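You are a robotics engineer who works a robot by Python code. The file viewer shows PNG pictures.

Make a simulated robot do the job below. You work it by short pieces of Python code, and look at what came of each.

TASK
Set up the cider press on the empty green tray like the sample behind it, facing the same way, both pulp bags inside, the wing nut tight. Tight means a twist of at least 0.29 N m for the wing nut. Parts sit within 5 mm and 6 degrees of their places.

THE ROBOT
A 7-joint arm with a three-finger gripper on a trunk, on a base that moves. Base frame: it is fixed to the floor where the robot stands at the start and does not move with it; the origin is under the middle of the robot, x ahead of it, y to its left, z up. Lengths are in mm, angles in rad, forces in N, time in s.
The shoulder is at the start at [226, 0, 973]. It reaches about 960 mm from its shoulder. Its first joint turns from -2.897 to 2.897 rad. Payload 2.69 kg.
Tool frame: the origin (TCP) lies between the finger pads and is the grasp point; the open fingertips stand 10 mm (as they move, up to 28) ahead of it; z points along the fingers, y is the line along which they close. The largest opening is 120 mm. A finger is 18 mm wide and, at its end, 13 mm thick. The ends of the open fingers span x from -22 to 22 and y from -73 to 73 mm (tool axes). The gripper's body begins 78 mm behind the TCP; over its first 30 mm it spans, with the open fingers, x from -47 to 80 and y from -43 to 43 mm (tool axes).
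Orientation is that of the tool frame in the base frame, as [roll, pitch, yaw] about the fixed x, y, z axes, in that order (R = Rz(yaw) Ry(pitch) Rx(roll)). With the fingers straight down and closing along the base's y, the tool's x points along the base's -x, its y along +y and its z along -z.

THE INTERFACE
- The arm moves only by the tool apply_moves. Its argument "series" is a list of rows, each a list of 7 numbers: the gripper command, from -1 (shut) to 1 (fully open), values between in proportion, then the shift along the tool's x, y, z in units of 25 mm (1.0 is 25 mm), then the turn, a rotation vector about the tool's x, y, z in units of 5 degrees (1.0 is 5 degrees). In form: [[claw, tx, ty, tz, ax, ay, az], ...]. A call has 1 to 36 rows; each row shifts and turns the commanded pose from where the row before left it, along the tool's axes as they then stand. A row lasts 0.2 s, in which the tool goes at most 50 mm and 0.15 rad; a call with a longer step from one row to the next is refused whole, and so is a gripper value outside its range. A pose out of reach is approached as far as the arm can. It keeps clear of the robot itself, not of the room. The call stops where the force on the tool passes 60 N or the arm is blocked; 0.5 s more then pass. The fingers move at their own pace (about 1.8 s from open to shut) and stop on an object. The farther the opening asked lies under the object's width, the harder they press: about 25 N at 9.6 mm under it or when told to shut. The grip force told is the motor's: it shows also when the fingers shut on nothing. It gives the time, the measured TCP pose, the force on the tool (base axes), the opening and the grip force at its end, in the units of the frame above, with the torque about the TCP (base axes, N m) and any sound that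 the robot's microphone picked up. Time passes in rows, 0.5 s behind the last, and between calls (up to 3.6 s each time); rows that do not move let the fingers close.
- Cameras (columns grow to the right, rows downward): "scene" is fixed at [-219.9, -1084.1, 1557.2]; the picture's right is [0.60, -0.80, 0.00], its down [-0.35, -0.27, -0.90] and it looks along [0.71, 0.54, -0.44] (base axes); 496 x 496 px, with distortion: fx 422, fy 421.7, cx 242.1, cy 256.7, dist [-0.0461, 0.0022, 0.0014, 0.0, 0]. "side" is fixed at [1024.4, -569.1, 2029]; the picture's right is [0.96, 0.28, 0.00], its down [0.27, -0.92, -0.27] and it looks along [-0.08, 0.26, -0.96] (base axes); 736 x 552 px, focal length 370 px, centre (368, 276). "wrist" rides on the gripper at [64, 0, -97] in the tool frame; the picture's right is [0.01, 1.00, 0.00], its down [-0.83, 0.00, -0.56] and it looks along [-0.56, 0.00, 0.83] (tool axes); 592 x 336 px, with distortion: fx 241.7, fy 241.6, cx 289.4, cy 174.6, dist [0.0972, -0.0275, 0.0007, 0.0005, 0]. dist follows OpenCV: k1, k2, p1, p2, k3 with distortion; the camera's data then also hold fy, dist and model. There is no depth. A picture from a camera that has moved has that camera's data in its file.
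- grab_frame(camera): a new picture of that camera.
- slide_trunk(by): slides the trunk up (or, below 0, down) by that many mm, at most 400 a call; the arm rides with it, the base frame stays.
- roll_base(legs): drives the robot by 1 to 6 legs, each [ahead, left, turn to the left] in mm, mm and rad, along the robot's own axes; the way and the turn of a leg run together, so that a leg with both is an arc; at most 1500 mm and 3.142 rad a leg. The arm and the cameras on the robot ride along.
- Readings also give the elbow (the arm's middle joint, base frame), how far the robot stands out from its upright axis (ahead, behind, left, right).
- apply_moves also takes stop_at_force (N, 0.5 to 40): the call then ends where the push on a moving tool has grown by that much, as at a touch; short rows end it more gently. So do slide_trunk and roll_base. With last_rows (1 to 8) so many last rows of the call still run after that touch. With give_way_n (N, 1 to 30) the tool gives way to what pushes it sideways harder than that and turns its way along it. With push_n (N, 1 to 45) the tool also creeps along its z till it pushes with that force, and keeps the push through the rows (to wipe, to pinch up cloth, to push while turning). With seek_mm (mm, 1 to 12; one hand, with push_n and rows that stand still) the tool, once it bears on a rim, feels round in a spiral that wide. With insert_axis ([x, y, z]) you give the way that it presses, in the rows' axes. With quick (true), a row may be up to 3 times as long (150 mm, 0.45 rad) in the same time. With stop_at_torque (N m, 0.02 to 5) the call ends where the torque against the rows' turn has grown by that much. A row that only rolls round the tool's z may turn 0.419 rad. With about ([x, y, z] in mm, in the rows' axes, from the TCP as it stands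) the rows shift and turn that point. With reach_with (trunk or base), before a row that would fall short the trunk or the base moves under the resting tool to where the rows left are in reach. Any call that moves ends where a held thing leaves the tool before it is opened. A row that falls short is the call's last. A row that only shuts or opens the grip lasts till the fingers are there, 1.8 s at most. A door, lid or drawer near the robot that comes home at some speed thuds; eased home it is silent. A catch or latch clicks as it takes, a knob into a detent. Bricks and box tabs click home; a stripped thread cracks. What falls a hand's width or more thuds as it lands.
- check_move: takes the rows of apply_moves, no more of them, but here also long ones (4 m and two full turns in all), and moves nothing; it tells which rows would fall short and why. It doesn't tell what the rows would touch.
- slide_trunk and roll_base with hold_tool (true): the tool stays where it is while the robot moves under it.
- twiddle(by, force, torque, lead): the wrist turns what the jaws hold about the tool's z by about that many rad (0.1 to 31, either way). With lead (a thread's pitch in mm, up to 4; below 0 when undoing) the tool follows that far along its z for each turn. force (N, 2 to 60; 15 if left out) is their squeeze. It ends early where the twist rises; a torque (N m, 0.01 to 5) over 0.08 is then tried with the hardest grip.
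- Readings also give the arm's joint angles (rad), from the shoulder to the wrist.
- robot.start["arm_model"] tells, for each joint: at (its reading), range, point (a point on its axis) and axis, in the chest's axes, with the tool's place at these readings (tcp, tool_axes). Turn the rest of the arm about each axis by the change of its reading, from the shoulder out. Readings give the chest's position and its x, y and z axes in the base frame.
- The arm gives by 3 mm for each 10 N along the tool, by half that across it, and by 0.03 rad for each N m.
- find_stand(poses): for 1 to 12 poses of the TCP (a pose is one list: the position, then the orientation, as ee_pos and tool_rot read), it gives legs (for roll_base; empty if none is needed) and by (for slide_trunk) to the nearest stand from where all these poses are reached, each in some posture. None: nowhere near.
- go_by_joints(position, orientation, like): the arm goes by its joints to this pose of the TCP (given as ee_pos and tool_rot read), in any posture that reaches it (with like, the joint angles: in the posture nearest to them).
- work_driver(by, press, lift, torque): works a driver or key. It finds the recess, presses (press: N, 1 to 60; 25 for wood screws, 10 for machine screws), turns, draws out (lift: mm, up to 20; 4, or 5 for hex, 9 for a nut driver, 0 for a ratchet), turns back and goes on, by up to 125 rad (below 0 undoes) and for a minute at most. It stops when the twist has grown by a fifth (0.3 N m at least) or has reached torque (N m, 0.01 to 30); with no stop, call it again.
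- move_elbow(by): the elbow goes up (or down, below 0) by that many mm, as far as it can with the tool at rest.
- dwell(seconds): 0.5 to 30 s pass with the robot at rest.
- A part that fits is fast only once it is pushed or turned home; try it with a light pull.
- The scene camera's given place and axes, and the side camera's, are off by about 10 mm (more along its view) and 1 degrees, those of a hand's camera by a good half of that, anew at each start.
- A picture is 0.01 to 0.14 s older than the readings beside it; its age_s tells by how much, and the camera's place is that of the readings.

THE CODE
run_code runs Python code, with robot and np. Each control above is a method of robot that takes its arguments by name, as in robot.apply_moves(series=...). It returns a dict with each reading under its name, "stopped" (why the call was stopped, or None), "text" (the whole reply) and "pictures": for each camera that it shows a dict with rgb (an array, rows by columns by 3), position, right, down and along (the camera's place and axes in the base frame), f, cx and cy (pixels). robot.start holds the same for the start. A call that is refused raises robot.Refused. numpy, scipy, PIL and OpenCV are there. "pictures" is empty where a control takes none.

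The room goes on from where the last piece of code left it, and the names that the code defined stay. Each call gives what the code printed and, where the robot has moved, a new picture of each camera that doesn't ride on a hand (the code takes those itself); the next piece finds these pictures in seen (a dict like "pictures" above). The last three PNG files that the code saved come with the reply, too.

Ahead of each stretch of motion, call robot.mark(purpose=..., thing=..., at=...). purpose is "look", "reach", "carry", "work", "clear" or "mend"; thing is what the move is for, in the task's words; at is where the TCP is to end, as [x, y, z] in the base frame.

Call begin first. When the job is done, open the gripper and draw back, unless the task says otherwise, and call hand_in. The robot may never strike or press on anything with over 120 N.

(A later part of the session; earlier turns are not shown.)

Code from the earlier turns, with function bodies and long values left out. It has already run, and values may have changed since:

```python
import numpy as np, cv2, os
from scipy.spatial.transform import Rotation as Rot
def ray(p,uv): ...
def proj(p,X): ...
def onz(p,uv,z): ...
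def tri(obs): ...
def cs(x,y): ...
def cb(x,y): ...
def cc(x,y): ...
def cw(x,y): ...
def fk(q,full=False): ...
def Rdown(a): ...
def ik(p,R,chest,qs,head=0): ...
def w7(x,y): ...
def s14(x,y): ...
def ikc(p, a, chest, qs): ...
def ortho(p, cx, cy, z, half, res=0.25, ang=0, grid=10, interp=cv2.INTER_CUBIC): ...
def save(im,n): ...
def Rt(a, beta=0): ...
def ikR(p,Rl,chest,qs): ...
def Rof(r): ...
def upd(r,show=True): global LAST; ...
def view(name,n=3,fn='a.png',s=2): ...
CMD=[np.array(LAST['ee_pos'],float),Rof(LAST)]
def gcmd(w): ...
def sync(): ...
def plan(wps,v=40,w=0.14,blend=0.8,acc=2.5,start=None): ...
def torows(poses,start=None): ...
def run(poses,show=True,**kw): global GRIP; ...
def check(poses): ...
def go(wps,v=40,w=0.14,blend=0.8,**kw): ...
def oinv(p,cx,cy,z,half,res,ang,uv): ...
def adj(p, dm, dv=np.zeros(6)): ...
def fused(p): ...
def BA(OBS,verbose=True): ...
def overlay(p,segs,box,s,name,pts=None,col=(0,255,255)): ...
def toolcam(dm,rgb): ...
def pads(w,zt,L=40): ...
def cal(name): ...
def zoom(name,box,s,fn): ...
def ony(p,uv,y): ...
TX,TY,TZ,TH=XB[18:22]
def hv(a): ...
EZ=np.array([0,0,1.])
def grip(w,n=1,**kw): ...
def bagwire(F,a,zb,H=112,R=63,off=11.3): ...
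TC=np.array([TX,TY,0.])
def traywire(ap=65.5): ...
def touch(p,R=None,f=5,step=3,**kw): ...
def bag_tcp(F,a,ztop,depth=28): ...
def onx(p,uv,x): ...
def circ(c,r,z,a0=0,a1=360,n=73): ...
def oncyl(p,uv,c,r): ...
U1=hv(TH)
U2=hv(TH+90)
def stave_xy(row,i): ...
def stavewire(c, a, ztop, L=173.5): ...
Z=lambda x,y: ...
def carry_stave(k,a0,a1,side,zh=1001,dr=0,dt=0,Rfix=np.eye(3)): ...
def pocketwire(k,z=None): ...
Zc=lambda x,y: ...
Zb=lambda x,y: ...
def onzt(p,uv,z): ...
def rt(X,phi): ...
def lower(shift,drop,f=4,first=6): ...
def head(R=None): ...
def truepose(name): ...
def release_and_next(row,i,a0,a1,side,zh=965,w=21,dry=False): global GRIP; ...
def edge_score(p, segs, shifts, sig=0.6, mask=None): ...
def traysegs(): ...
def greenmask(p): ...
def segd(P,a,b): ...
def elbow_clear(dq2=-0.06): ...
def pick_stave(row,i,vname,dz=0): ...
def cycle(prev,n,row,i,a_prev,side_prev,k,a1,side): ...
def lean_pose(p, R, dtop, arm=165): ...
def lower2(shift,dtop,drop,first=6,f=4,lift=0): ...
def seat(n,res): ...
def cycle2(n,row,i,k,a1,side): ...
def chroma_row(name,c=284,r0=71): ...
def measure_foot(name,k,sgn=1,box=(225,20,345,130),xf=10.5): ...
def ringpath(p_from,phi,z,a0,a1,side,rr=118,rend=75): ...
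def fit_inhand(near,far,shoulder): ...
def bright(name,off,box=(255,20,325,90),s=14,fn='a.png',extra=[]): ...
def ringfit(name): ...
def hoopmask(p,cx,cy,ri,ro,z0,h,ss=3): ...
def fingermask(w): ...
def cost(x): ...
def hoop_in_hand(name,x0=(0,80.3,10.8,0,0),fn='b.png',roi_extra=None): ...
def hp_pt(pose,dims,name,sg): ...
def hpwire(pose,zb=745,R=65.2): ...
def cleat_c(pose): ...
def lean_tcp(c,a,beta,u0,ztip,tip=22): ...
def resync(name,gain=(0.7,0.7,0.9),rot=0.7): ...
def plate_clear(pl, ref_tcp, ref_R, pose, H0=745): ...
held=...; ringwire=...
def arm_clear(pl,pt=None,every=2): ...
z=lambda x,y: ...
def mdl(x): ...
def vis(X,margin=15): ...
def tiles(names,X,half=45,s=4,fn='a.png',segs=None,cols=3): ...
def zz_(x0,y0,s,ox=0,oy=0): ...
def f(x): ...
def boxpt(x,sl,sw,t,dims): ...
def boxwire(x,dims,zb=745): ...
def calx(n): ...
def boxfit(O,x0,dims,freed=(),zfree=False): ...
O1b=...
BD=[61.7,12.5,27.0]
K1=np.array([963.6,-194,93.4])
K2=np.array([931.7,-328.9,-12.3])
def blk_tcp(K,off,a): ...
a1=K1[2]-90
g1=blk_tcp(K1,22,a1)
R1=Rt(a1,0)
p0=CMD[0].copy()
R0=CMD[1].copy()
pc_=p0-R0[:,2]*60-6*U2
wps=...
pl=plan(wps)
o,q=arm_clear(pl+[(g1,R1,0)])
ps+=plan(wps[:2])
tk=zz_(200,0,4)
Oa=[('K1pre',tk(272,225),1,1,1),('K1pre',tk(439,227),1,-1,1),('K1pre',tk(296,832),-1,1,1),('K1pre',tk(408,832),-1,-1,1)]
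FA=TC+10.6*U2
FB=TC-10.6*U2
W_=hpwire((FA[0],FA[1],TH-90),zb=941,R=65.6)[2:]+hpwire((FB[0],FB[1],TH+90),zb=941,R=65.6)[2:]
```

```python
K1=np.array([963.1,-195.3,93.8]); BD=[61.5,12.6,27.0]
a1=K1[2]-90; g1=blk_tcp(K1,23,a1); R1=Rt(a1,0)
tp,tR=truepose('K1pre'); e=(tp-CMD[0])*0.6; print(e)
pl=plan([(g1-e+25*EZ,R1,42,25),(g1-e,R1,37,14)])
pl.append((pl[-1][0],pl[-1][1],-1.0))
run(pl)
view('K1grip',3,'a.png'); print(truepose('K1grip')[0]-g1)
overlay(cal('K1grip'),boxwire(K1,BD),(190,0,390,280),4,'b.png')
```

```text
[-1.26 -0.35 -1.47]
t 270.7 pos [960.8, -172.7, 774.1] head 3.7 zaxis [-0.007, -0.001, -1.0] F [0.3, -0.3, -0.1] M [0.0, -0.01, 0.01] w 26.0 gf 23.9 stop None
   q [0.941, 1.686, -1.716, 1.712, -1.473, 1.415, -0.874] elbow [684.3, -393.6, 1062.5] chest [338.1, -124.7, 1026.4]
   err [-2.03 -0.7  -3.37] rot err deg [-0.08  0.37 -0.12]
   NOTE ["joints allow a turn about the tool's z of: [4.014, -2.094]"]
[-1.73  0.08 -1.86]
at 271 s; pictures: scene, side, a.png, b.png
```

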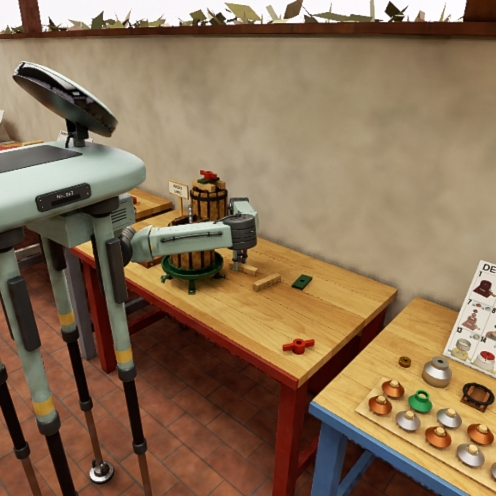

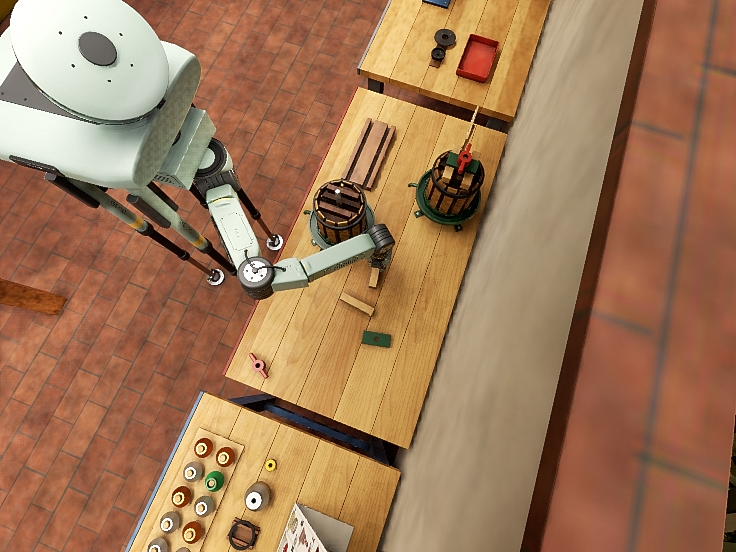

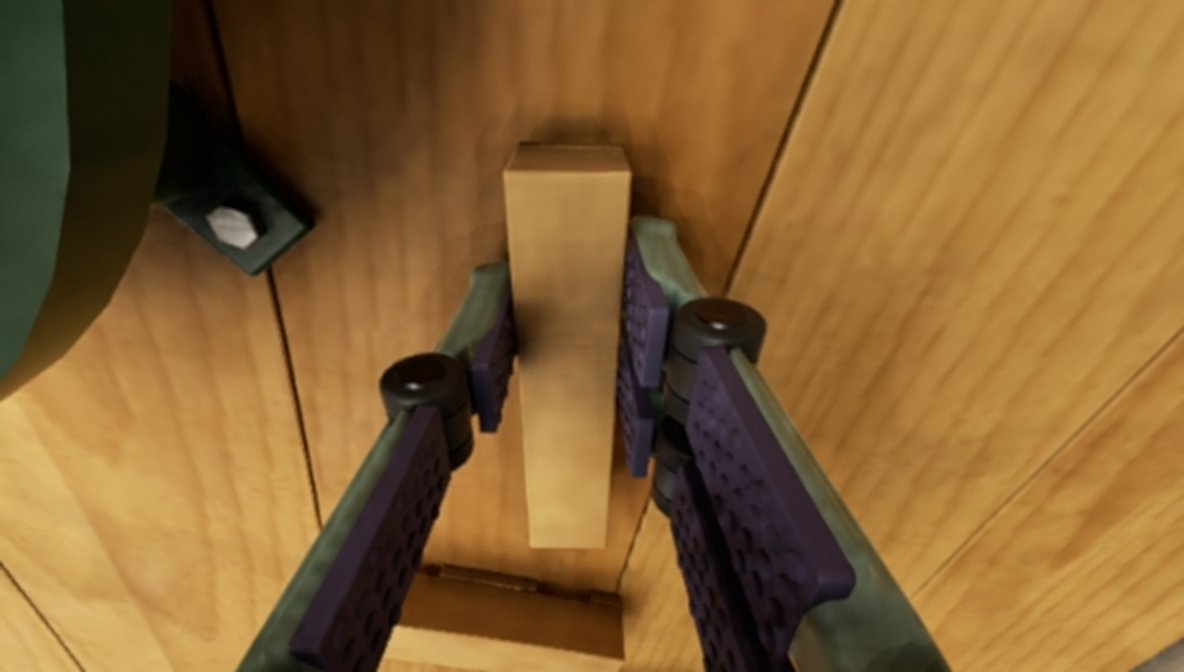

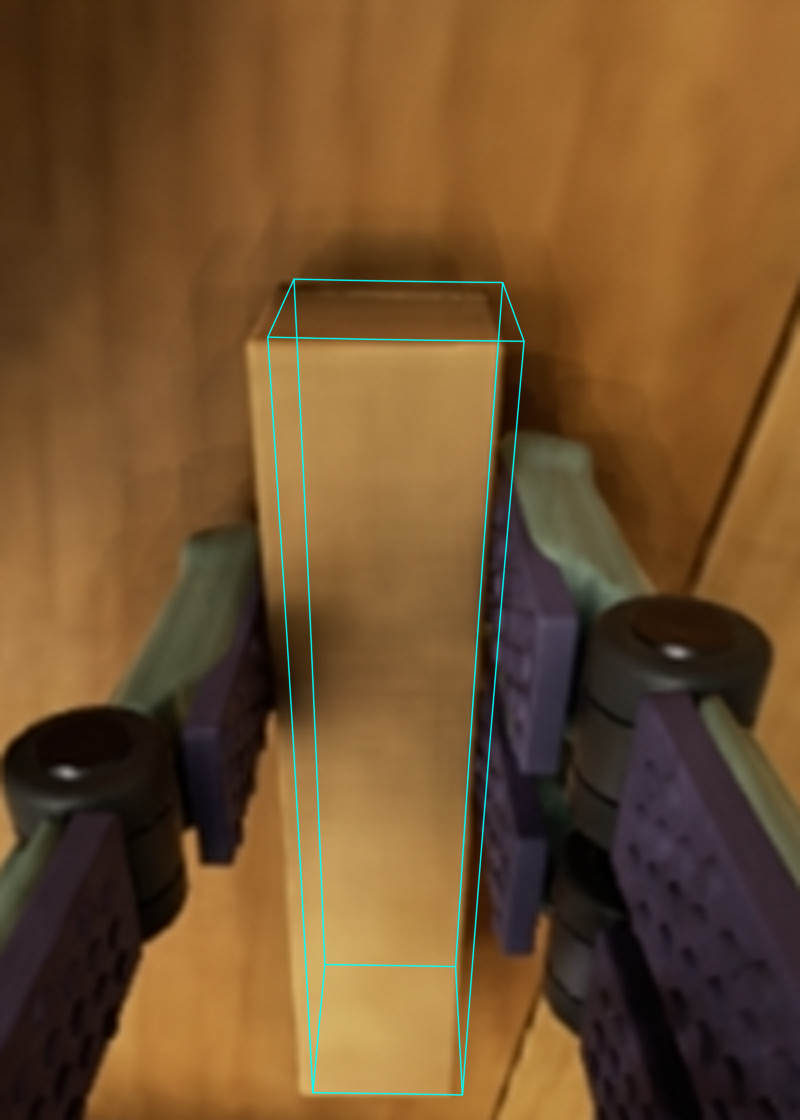

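```python
tk=zz_(190,0,4)
Oa=[('K1grip',tk(247,340),1,1,1),('K1grip',tk(502,343),1,-1,1),('K1grip',tk(300,1094),-1,1,1),('K1grip',tk(451,1095),-1,-1,1),('K1grip',tk(281,283),1,1,0),('K1grip',tk(487,290),1,-1,0)]
BD=[61.5,13.0,27.0]
x=boxfit(Oa,K1,BD); y=boxfit(Oa,K1,BD,(0,2),True)
K1g=x[:3]
def place_pose(ref,src,dst,zsrc,zdst):
    # src,dst = (x,y,heading): tool pose that carries the held thing from src to dst
    tp,tR=truepose(ref); Rz=Rot.from_euler('z',np.radians(dst[2]-src[2])).as_matrix()
    return np.array([dst[0],dst[1],zdst])+Rz@(tp-np.array([src[0],src[1],zsrc])),Rz@tR
D1=TC+32.1*U1
gK1,RK1=place_pose('K1grip',K1g,(D1[0],D1[1],TH+90),745,980.5); print(gK1,rt(gK1,TH),Rot.from_matrix(RK1@Rt(TH,0).T).as_rotvec(degrees=True))
def clear_of(pl,ref,wire):
    tp,tR=truepose(ref); W=np.vstack([np.linspace(w_[i],w_[i+1],12) for w_ in wire for i in range(len(w_)-1)]); L=(W-tp)@tR; out=[]
    for p_,R_,g_ in pl:
        X=L@R_.T+p_; rr=np.linalg.norm(X[:,:2]-TC[:2],axis=1); out.append((int(X[:,2].min()),int(rr.min())))
    return out
RK1=Rt(TH,0); hov=gK1+16*EZ
pl=plan([(CMD[0]+[0,0,40],R1,None,25),(np.array([945,-135,990.]),Rt(0,0),None),(hov+45*U1-8*U2+14*EZ,RK1,None,35),(hov,RK1,None,16)])
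print(clear_of(pl,'K1grip',boxwire(K1g,BD))); print(check(pl),len(pl)); print([x[0] for x in arm_clear(pl)[0]])
```

```text
[ 961.21 -195.92   93.77] [-0.7  0.3  1.5  0.7 -0.4 -0.   0.4  0.3 -1.6 -0.1  0.6 -0.9]
[ 961.32 -199.1    93.76   63.85   26.63   -3.47] [ 0.5 -0.   0.3  0.4  0.3 -0.2 -0.3  0.1 -0.9  0.2 -0.1 -0.6]
[ 836.09  -52.67 1009.64] [  32.3    23.69 1009.64] [ 0.01  0.34 -0.09]
[(752, 157), (767, 157), (793, 155), (828, 150), (866, 145), (904, 139), (941, 133), (967, 119), (984, 99), (999, 78), (1007, 59), (1004, 44), (999, 30), (997, 22), (996, 19)]
every row is in reach 15
[177, 175, 181, 207, 214, 215, 208, 204, 204]
at 271 s; pictures: scene, side
```

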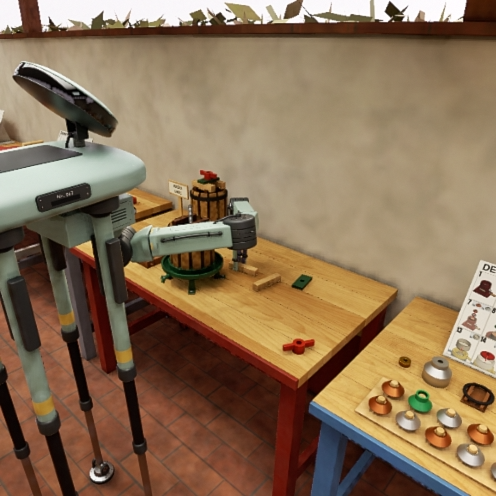

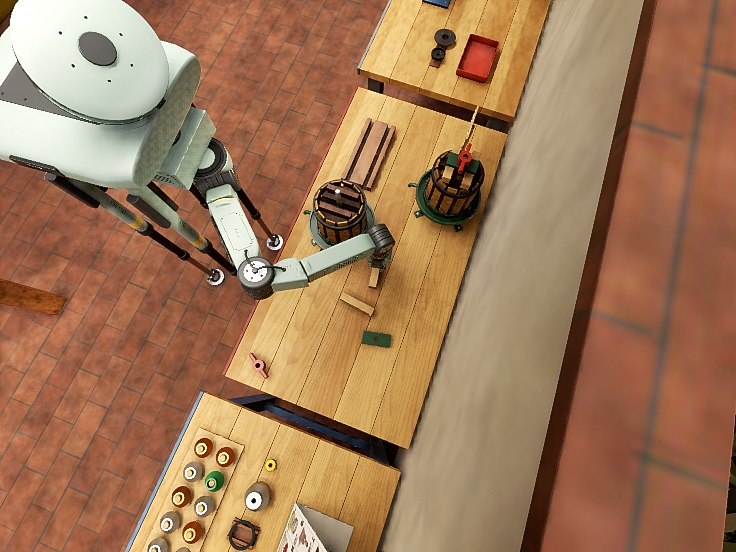

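```python
robot.mark(purpose='carry',thing='block',at=gK1.tolist())
pl=plan([(CMD[0]+[0,0,40],R1,None,25),(np.array([945,-130,995.]),Rt(0,0),None),(hov+45*U1-6*U2+14*EZ,RK1,None,35),(hov,RK1,None,16)])
run(pl)
view('K1hov',3,'a.png')
Wh=held('K1hov','K1grip',boxwire(K1g,BD))
c=np.mean(Wh[0][:4],0); print(rt(c,TH), [rt(x,TH) for x in Wh[0][:4]])
CW=hpwire((FA[0],FA[1],TH-90),zb=941,R=65.6)[2:]+hpwire((FB[0],FB[1],TH+90),zb=941,R=65.6)[2:]
overlay(cal('K1hov'),Wh+ringwire()+CW,(120,0,420,300),4,'b.png')
```

```text
t 274.0 pos [834.9, -51.7, 1025.6] head -4.7 zaxis [-0.005, -0.004, -1.0] F [0.5, -0.3, -0.7] M [-0.01, 0.01, -0.01] w 26.0 gf 24.4 stop None
   q [0.915, 1.983, -1.199, 1.936, -1.044, 1.745, -0.335] elbow [663.4, -360.5, 1181.4] chest [339.6, -125.7, 1026.1]
   err [-1.19  0.97 -0.04] rot err deg [-0.21  0.28 -0.02]
   NOTE ["joints allow a turn about the tool's z of: [3.316, -2.793]"]
[ 30.1    0.13 996.36] [array([ 17.04,  61.62, 996.1 ]), array([ 43.04,  61.64, 996.12]), array([ 43.16, -61.36, 996.62]), array([ 17.16, -61.38, 996.6 ])]
at 274 s; pictures: scene, side, a.png, b.png
```

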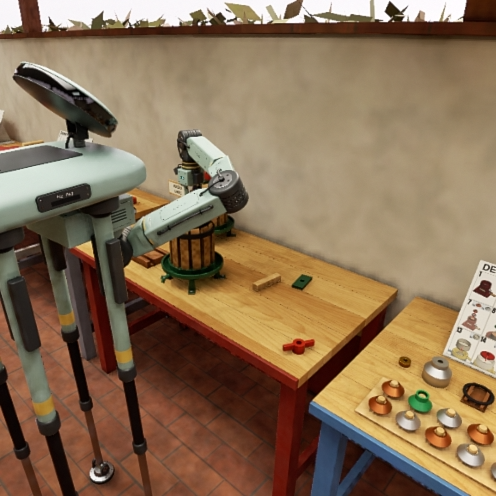

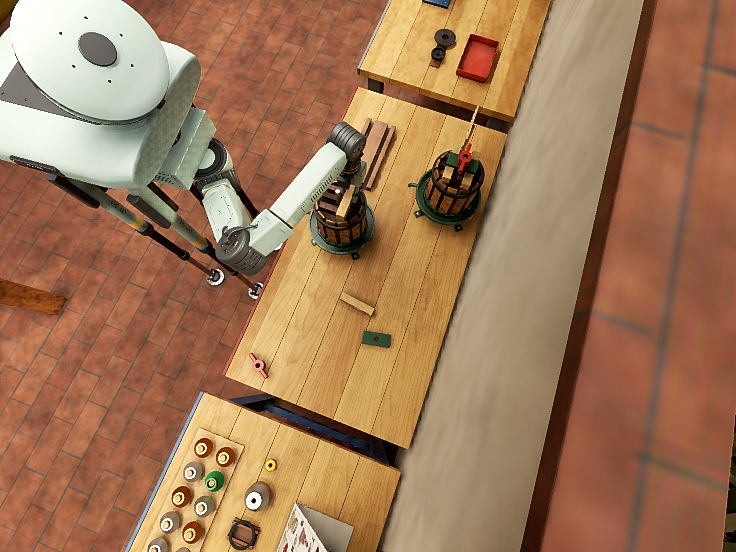

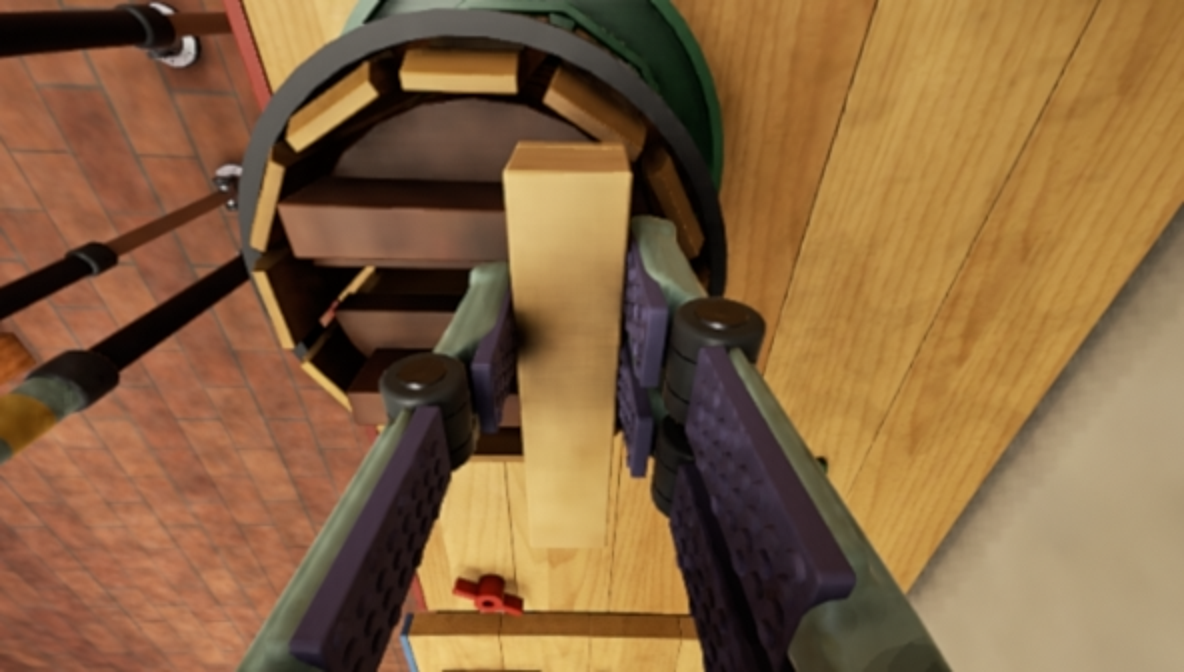

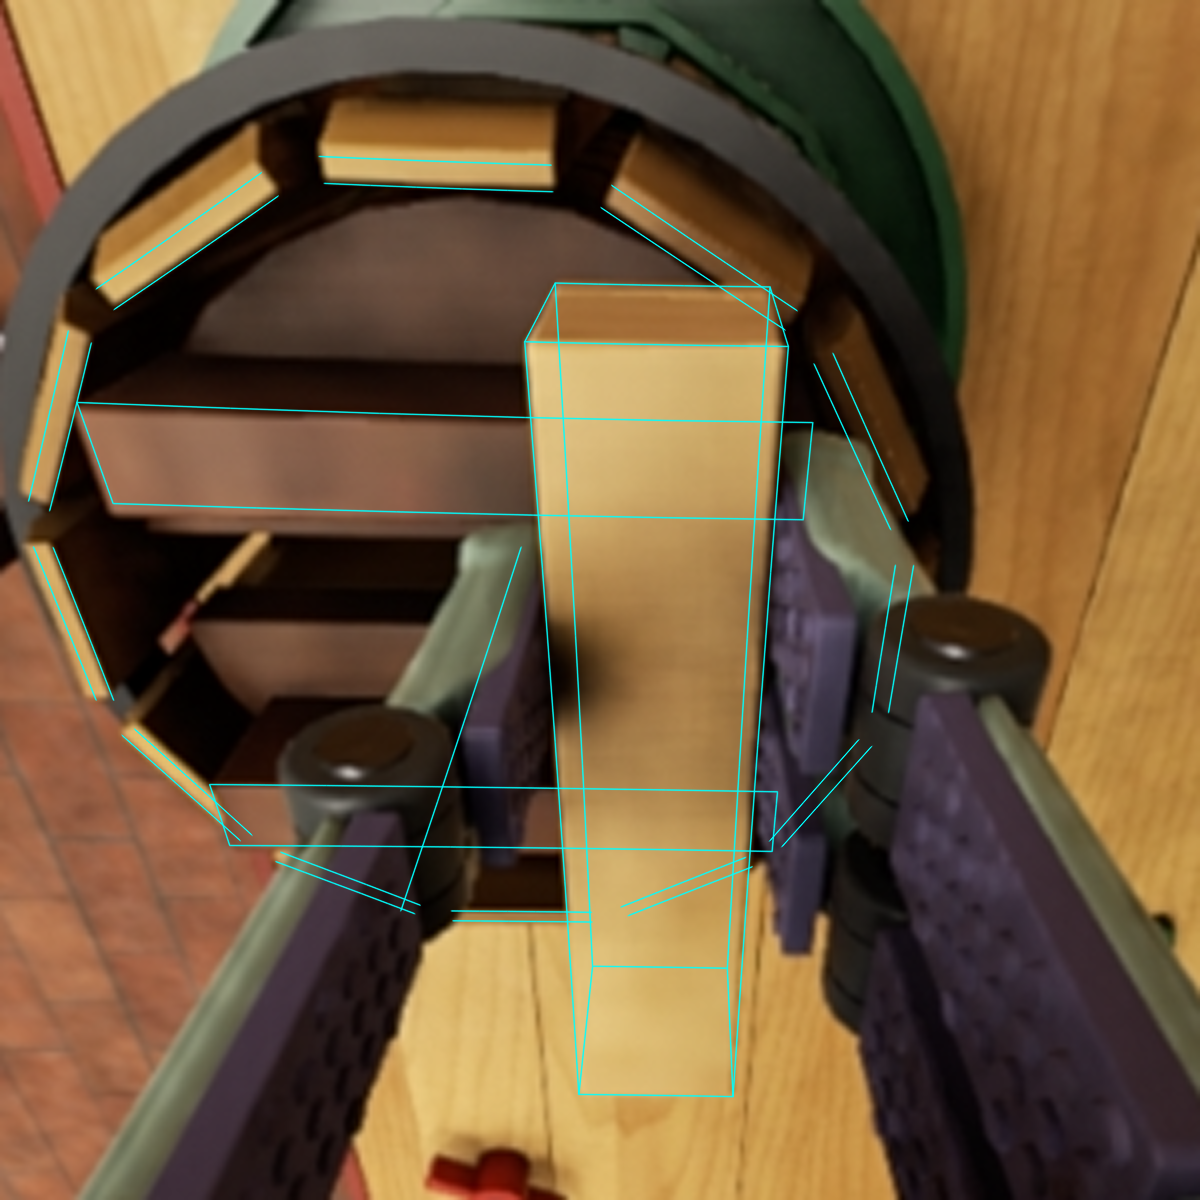

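```python
r=lower2(1.5*U1-0.4*U2,np.zeros(3),21,first=5,f=4)
view('K1down',3,'a.png')
Wh=held('K1down','K1grip',boxwire(K1g,BD))
c=np.mean(Wh[0][:4],0); print(rt(c,TH), [rt(x,TH) for x in Wh[0][:4]])
overlay(cal('K1down'),Wh+ringwire()+CW,(120,0,420,300),4,'b.png')
```

```text
t 275.7 pos [837.0, -53.5, 1011.1] head -4.7 zaxis [-0.005, -0.002, -1.0] F [-0.4, -0.2, 0.4] M [0.04, 0.01, -0.01] w 26.0 gf 25.1 stop stopped in row 6: the force on the tool changed by as much as was asked; the commanded pose now lies on the row's line, as far along as the tool got
   q [0.918, 1.965, -1.22, 1.955, -1.065, 1.726, -0.332] elbow [666.9, -364.2, 1177.0] chest [339.6, -125.6, 1026.0]
STOPPED: stopped in row 6: the force on the tool changed by as much as was asked; the commanded pose now lies on the row's line, as far along as the tool got
[ 32.16  -0.11 982.15] [array([ 19.08,  61.37, 982.09]), array([ 45.08,  61.4 , 982.1 ]), array([ 45.24, -61.6 , 982.22]), array([ 19.24, -61.63, 982.21])]
at 276 s; pictures: scene, side, a.png, b.png
```

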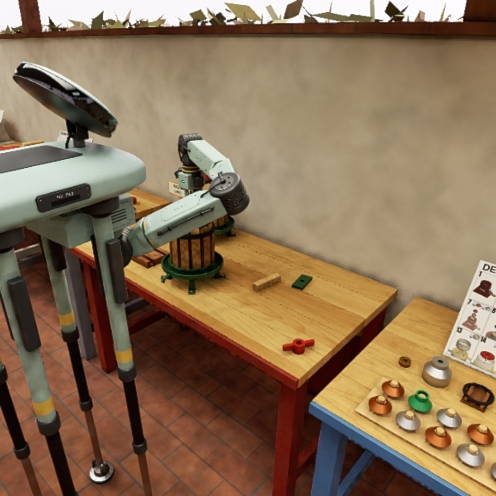

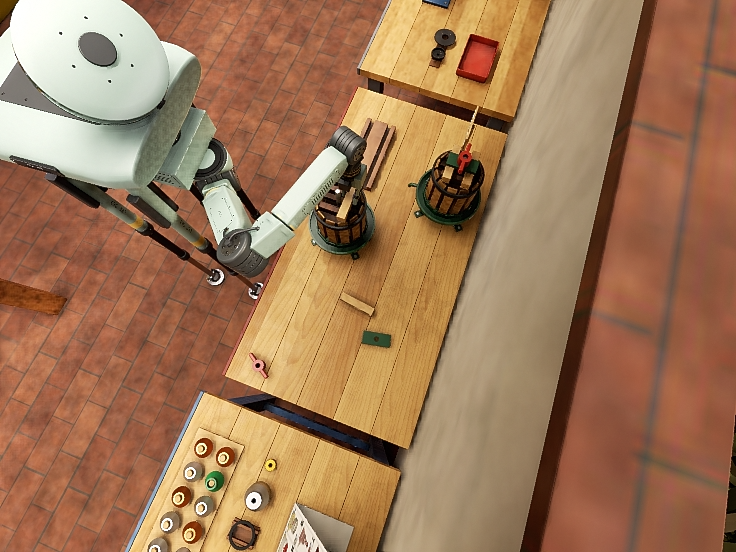

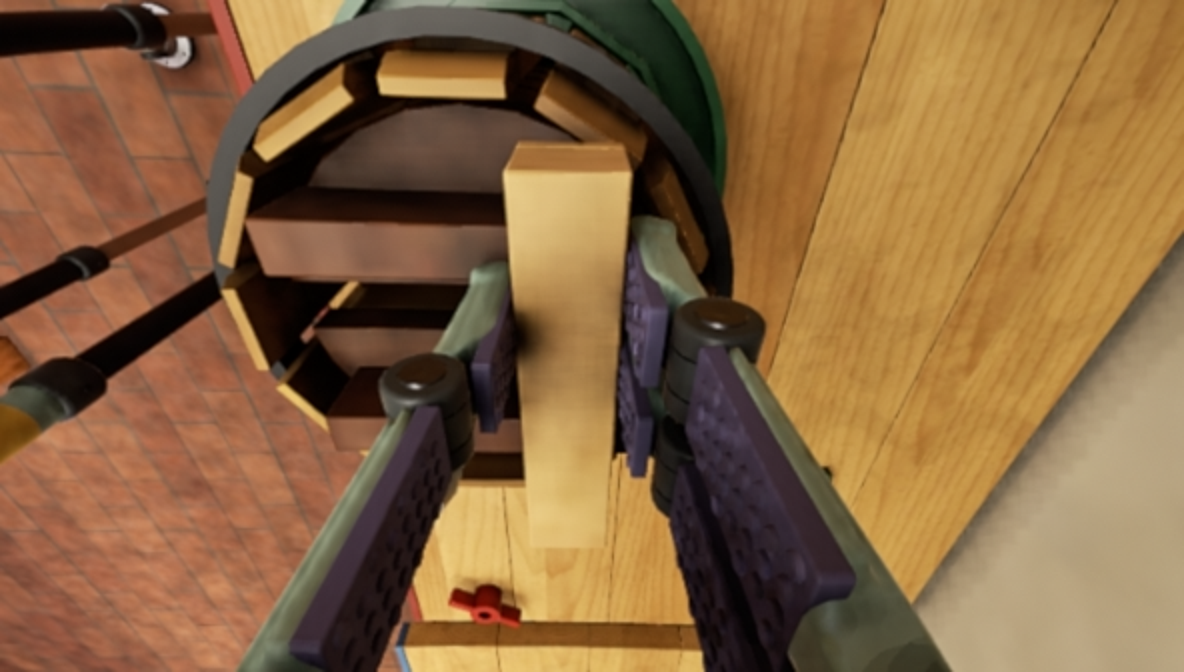

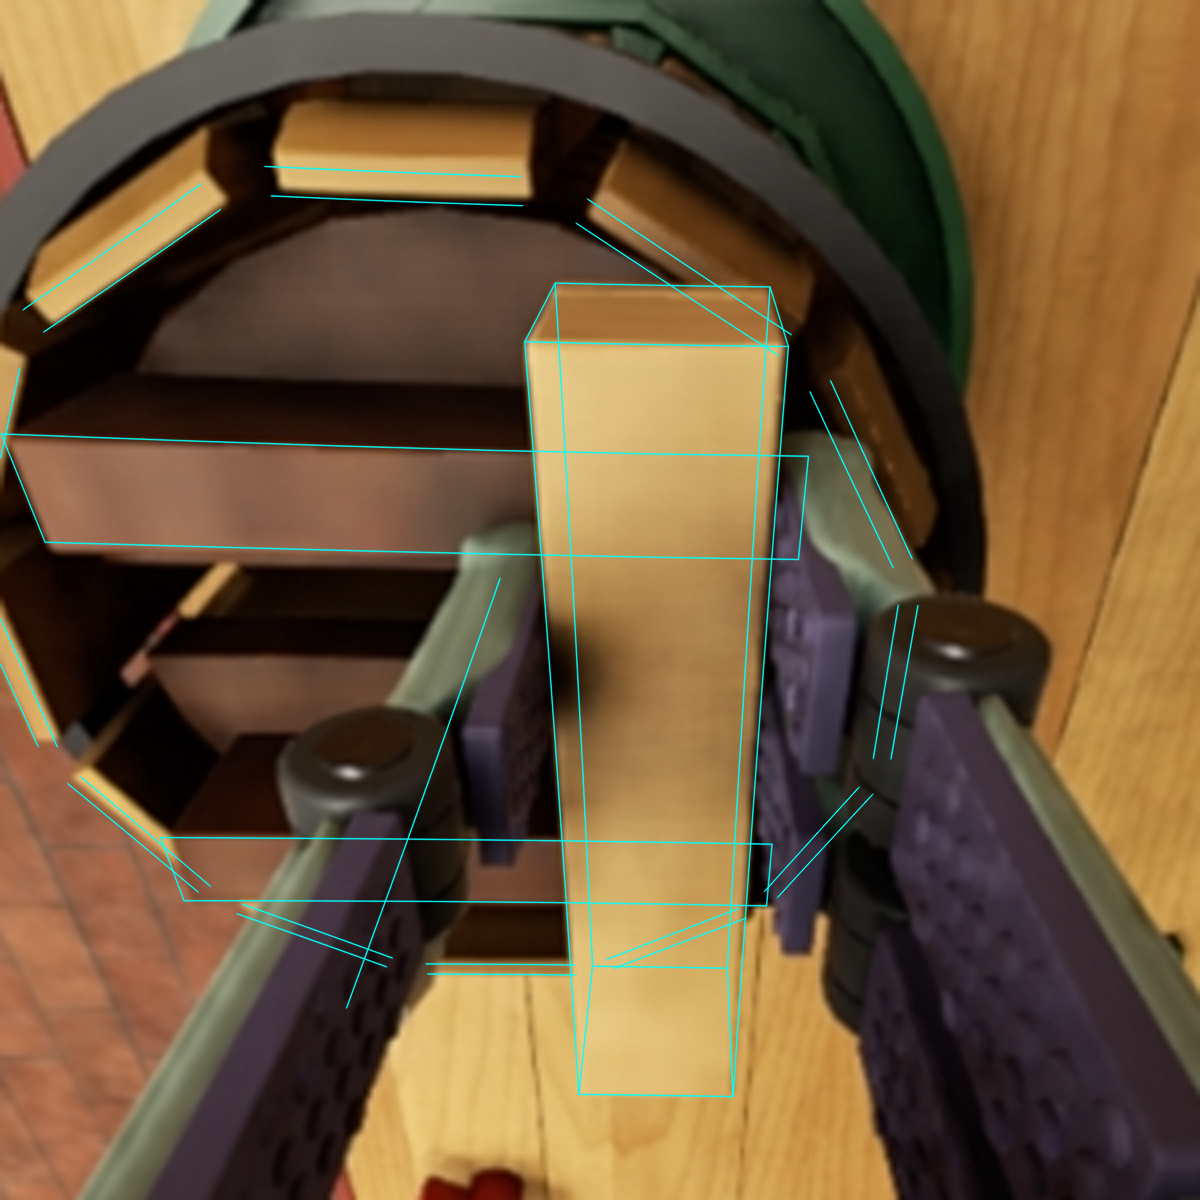

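```python
def TP(u,v,z): return np.array([TC[0],TC[1],0.])+u*U1+v*U2+z*EZ
a2=K2[2]+90; g2=blk_tcp(K2,36,a2); R2=Rt(a2,0)
p0=CMD[0].copy(); R0=CMD[1].copy(); pc_=p0+34*EZ
wps=[(p0+15*EZ,R0,None,16),(pc_,R0,None,30),(TP(80,-15,1052),Rt(8,0),40),(TP(110,-130,1010),Rt(42,0),50),(g2+[0,8,120],Rt(72,0),50),(g2+62*EZ,R2,50,30)]
pl=plan(wps); o,q=arm_clear(pl+[(g2,R2,0)])
print([x[0] for x in o],q)
print(check(pl)); print([np.round(rt(p_,TH)).tolist() for p_,_,_ in pl])
```

```text
[195, 219, 238, 247, 258, 259, 269, 267, 266, 266] [ 1.31  1.64 -1.66  1.82 -1.52  1.46 -2.42]
every row is in reach
[[33.0, 23.0, 1014.0], [33.0, 23.0, 1025.0], [42.0, 16.0, 1041.0], [64.0, -3.0, 1049.0], [82.0, -28.0, 1047.0], [90.0, -55.0, 1038.0], [97.0, -81.0, 1028.0], [104.0, -108.0, 1018.0], [109.0, -134.0, 1002.0], [111.0, -160.0, 976.0], [112.0, -186.0, 947.0], [113.0, -212.0, 917.0], [114.0, -230.0, 888.0], [114.0, -236.0, 861.0], [115.0, -238.0, 844.0], [115.0, -239.0, 838.0]]
at 276 s; pictures: scene, side
```

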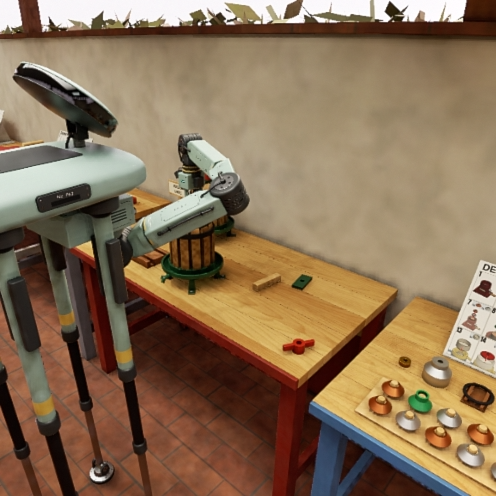

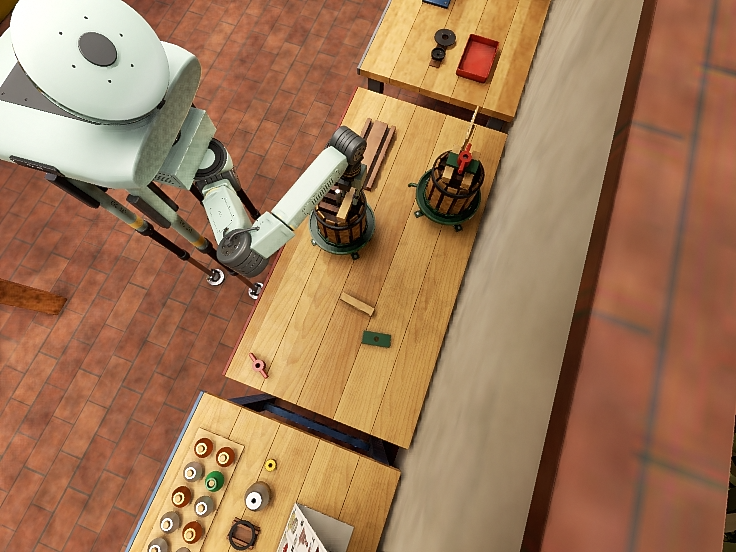

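```python
robot.mark(purpose='clear',thing='block',at=pc_.tolist())
ps=[(p0,R0,gcmd(33))]; GRIP=gcmd(33)
ps+=plan(wps[:2])
run(ps)
view('K1rel',3,None)
robot.mark(purpose='reach',thing='block',at=g2.tolist())
run(plan(wps[2:]))
view('K2pre',3,'a.png')
overlay(cal('K2pre'),boxwire(K2,BD),(200,0,400,260),4,'c.png')
overlay(cal('K1rel'),boxwire((D1[0],D1[1],TH+90),BD,980.5)+ringwire()+CW,(120,0,420,300),4,'b.png')
```

```text
t 277.4 pos [836.7, -53.5, 1046.8] head -4.8 zaxis [-0.006, -0.003, -1.0] F [1.2, -0.6, 0.2] M [-0.03, 0.0, -0.03] w 33.2 gf 0.0 stop None
   q [0.908, 2.004, -1.171, 1.888, -1.018, 1.78, -0.353] elbow [668.3, -354.3, 1192.7] chest [339.7, -125.6, 1026.0]
   err [-0.3  0.   1.7] rot err deg [-0.05  0.06 -0.06]
   NOTE ["joints allow a turn about the tool's z of: [3.316, -2.618]"]
t 280.9 pos [895.9, -323.2, 837.6] head 77.6 zaxis [-0.006, 0.003, -1.0] F [-0.2, 0.0, 0.3] M [0.04, -0.04, -0.02] w 50.5 gf 0.1 stop None
   q [1.318, 1.604, -1.48, 1.805, -1.513, 1.655, -2.429] elbow [565.9, -460.9, 1044.1] chest [338.4, -125.6, 1026.8]
   err [-0.63 -1.97 -0.4 ] rot err deg [ 0.16  0.32 -0.05]
   NOTE ["joints allow a turn about the tool's z of: [5.411, -0.524]"]
at 281 s; pictures: scene, side, a.png, c.png, b.png
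```

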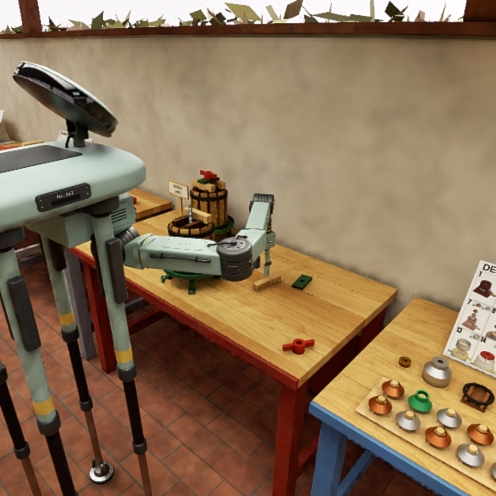

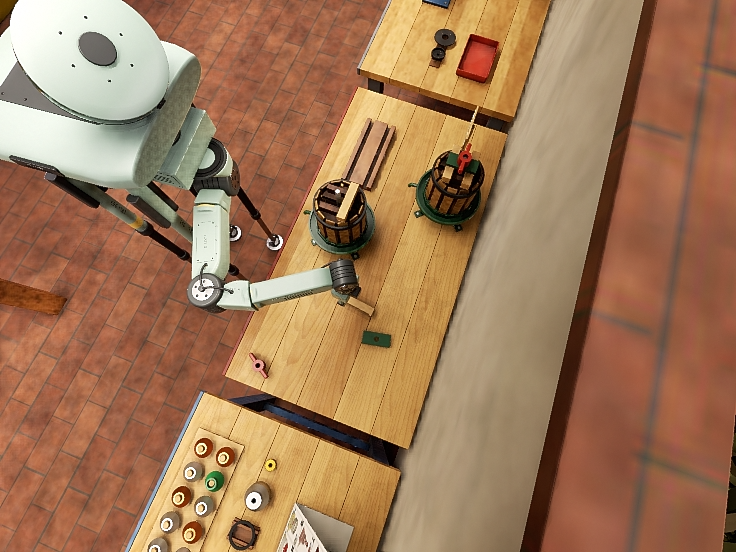

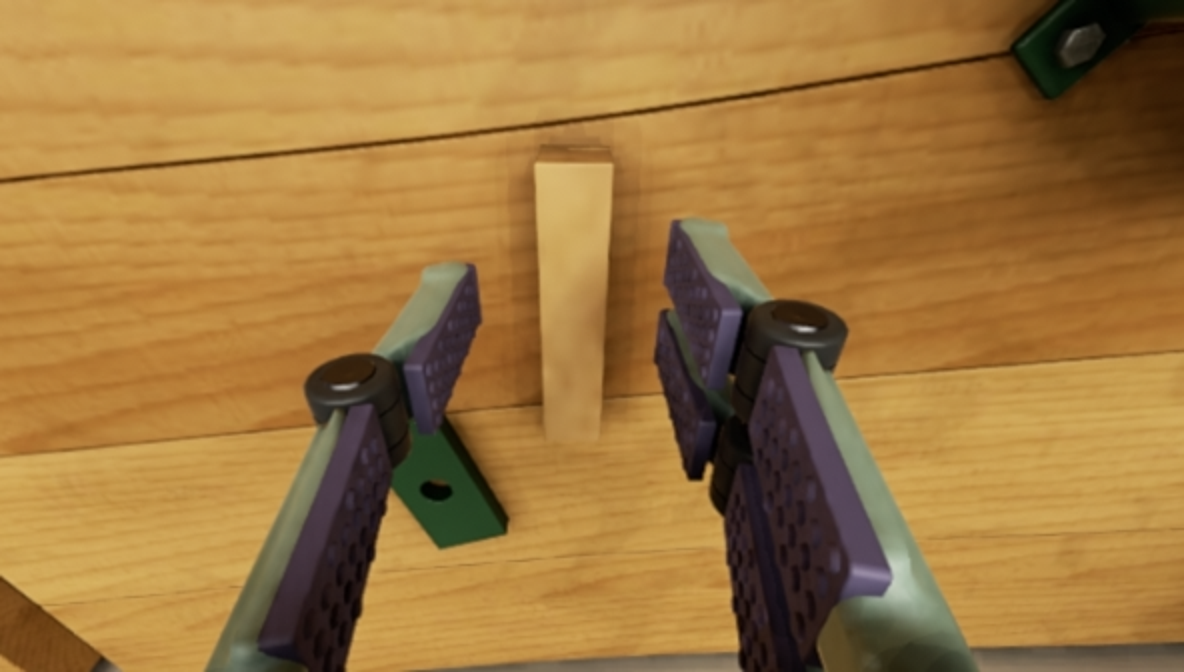

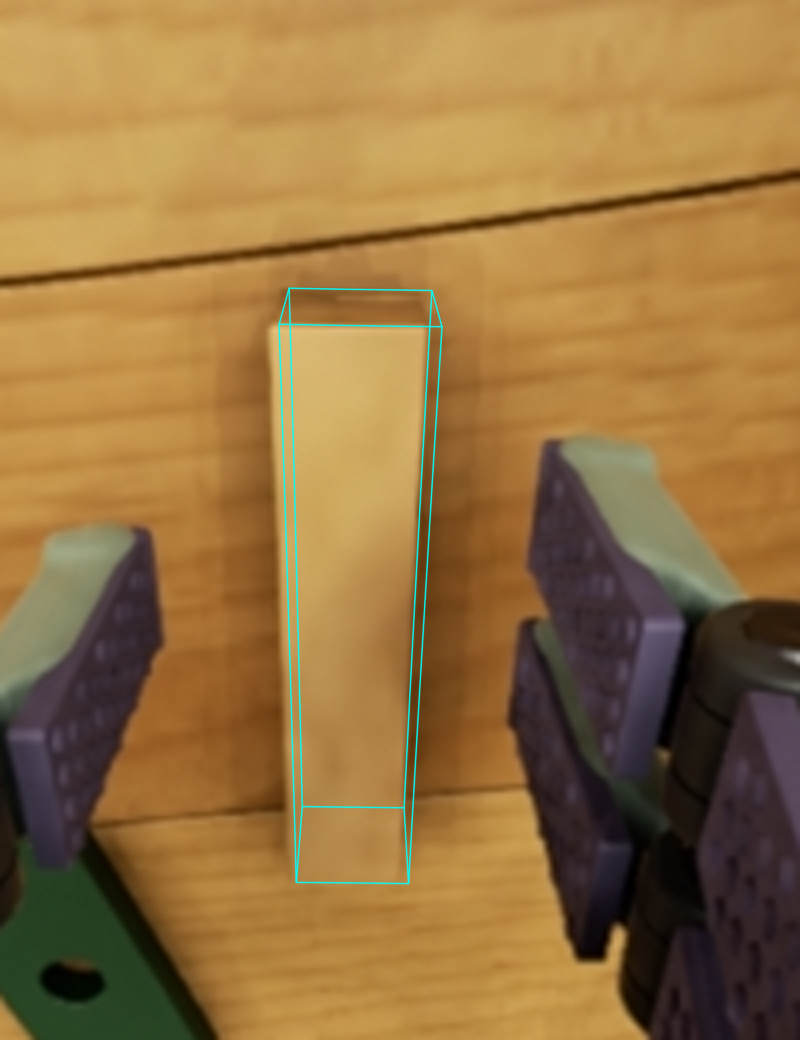

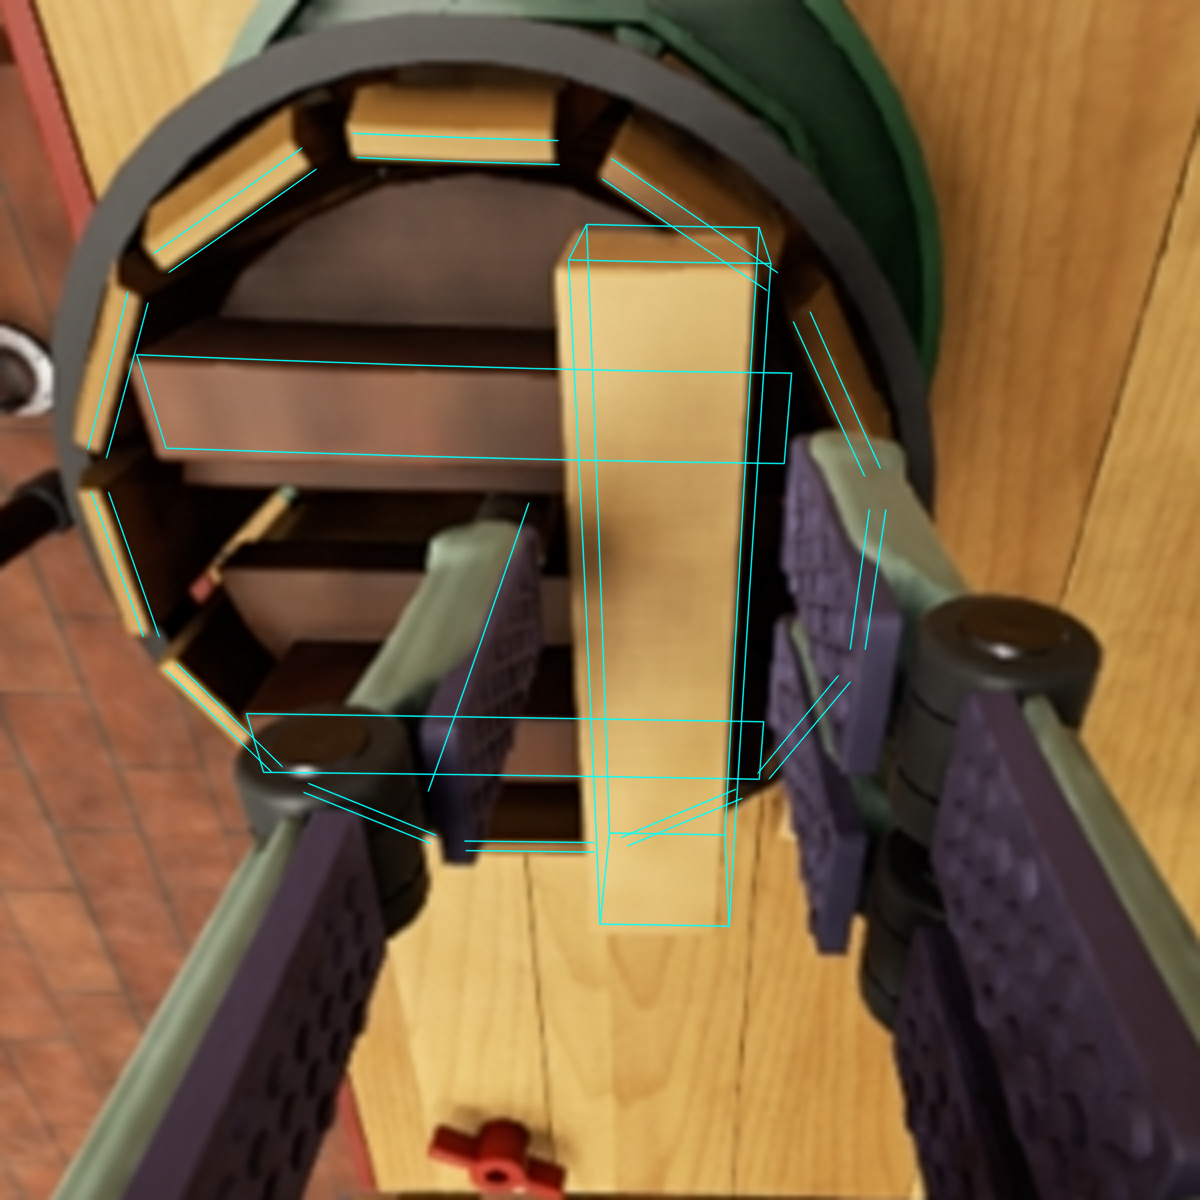

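```python
tk=zz_(200,0,4)
Oa=[('K2pre',tk(269,325),-1,-1,1),('K2pre',tk(427,328),-1,1,1),('K2pre',tk(290,885),1,-1,1),('K2pre',tk(397,885),1,1,1)]
BD=[61.5,12.7,27.0]
K2=boxfit(Oa,K2,BD)
a2=K2[2]+90; g2=blk_tcp(K2,36,a2); R2=Rt(a2,0)
tp,tR=truepose('K2pre'); e=(tp-CMD[0])*np.array([0.8,0.8,1])+[0,0,-0.7]; print(e,g2)
pl=plan([(g2-e+25*EZ,R2,42,25),(g2-e,R2,37,14)])
pl.append((pl[-1][0],pl[-1][1],-1.0))
run(pl)
view('K2grip',3,'a.png'); print(truepose('K2grip')[0]-g2)
overlay(cal('K2grip'),boxwire(K2,BD),(190,30,390,310),4,'b.png')
```

```text
[ 931.64 -330.87  -12.31] [-0.1  0.2  0.1  0.1 -0.3 -0.5  0.3 -0.2]
[-0.69 -1.79 -1.35] [ 896.47 -323.19  776.  ]
t 283.0 pos [897.4, -321.2, 777.0] head 77.6 zaxis [-0.008, 0.001, -1.0] F [0.1, -0.7, -0.1] M [-0.02, 0.0, 0.02] w 25.8 gf 24.8 stop None
   q [1.314, 1.534, -1.578, 1.808, -1.604, 1.58, -2.428] elbow [565.6, -463.6, 1015.7] chest [338.4, -125.6, 1026.7]
   err [ 0.24  0.19 -0.35] rot err deg [ 0.08  0.45 -0.04]
   NOTE ["joints allow a turn about the tool's z of: [5.411, -0.524]"]
[0.94 2.43 1.01]
at 283 s; pictures: scene, side, a.png, b.png
```

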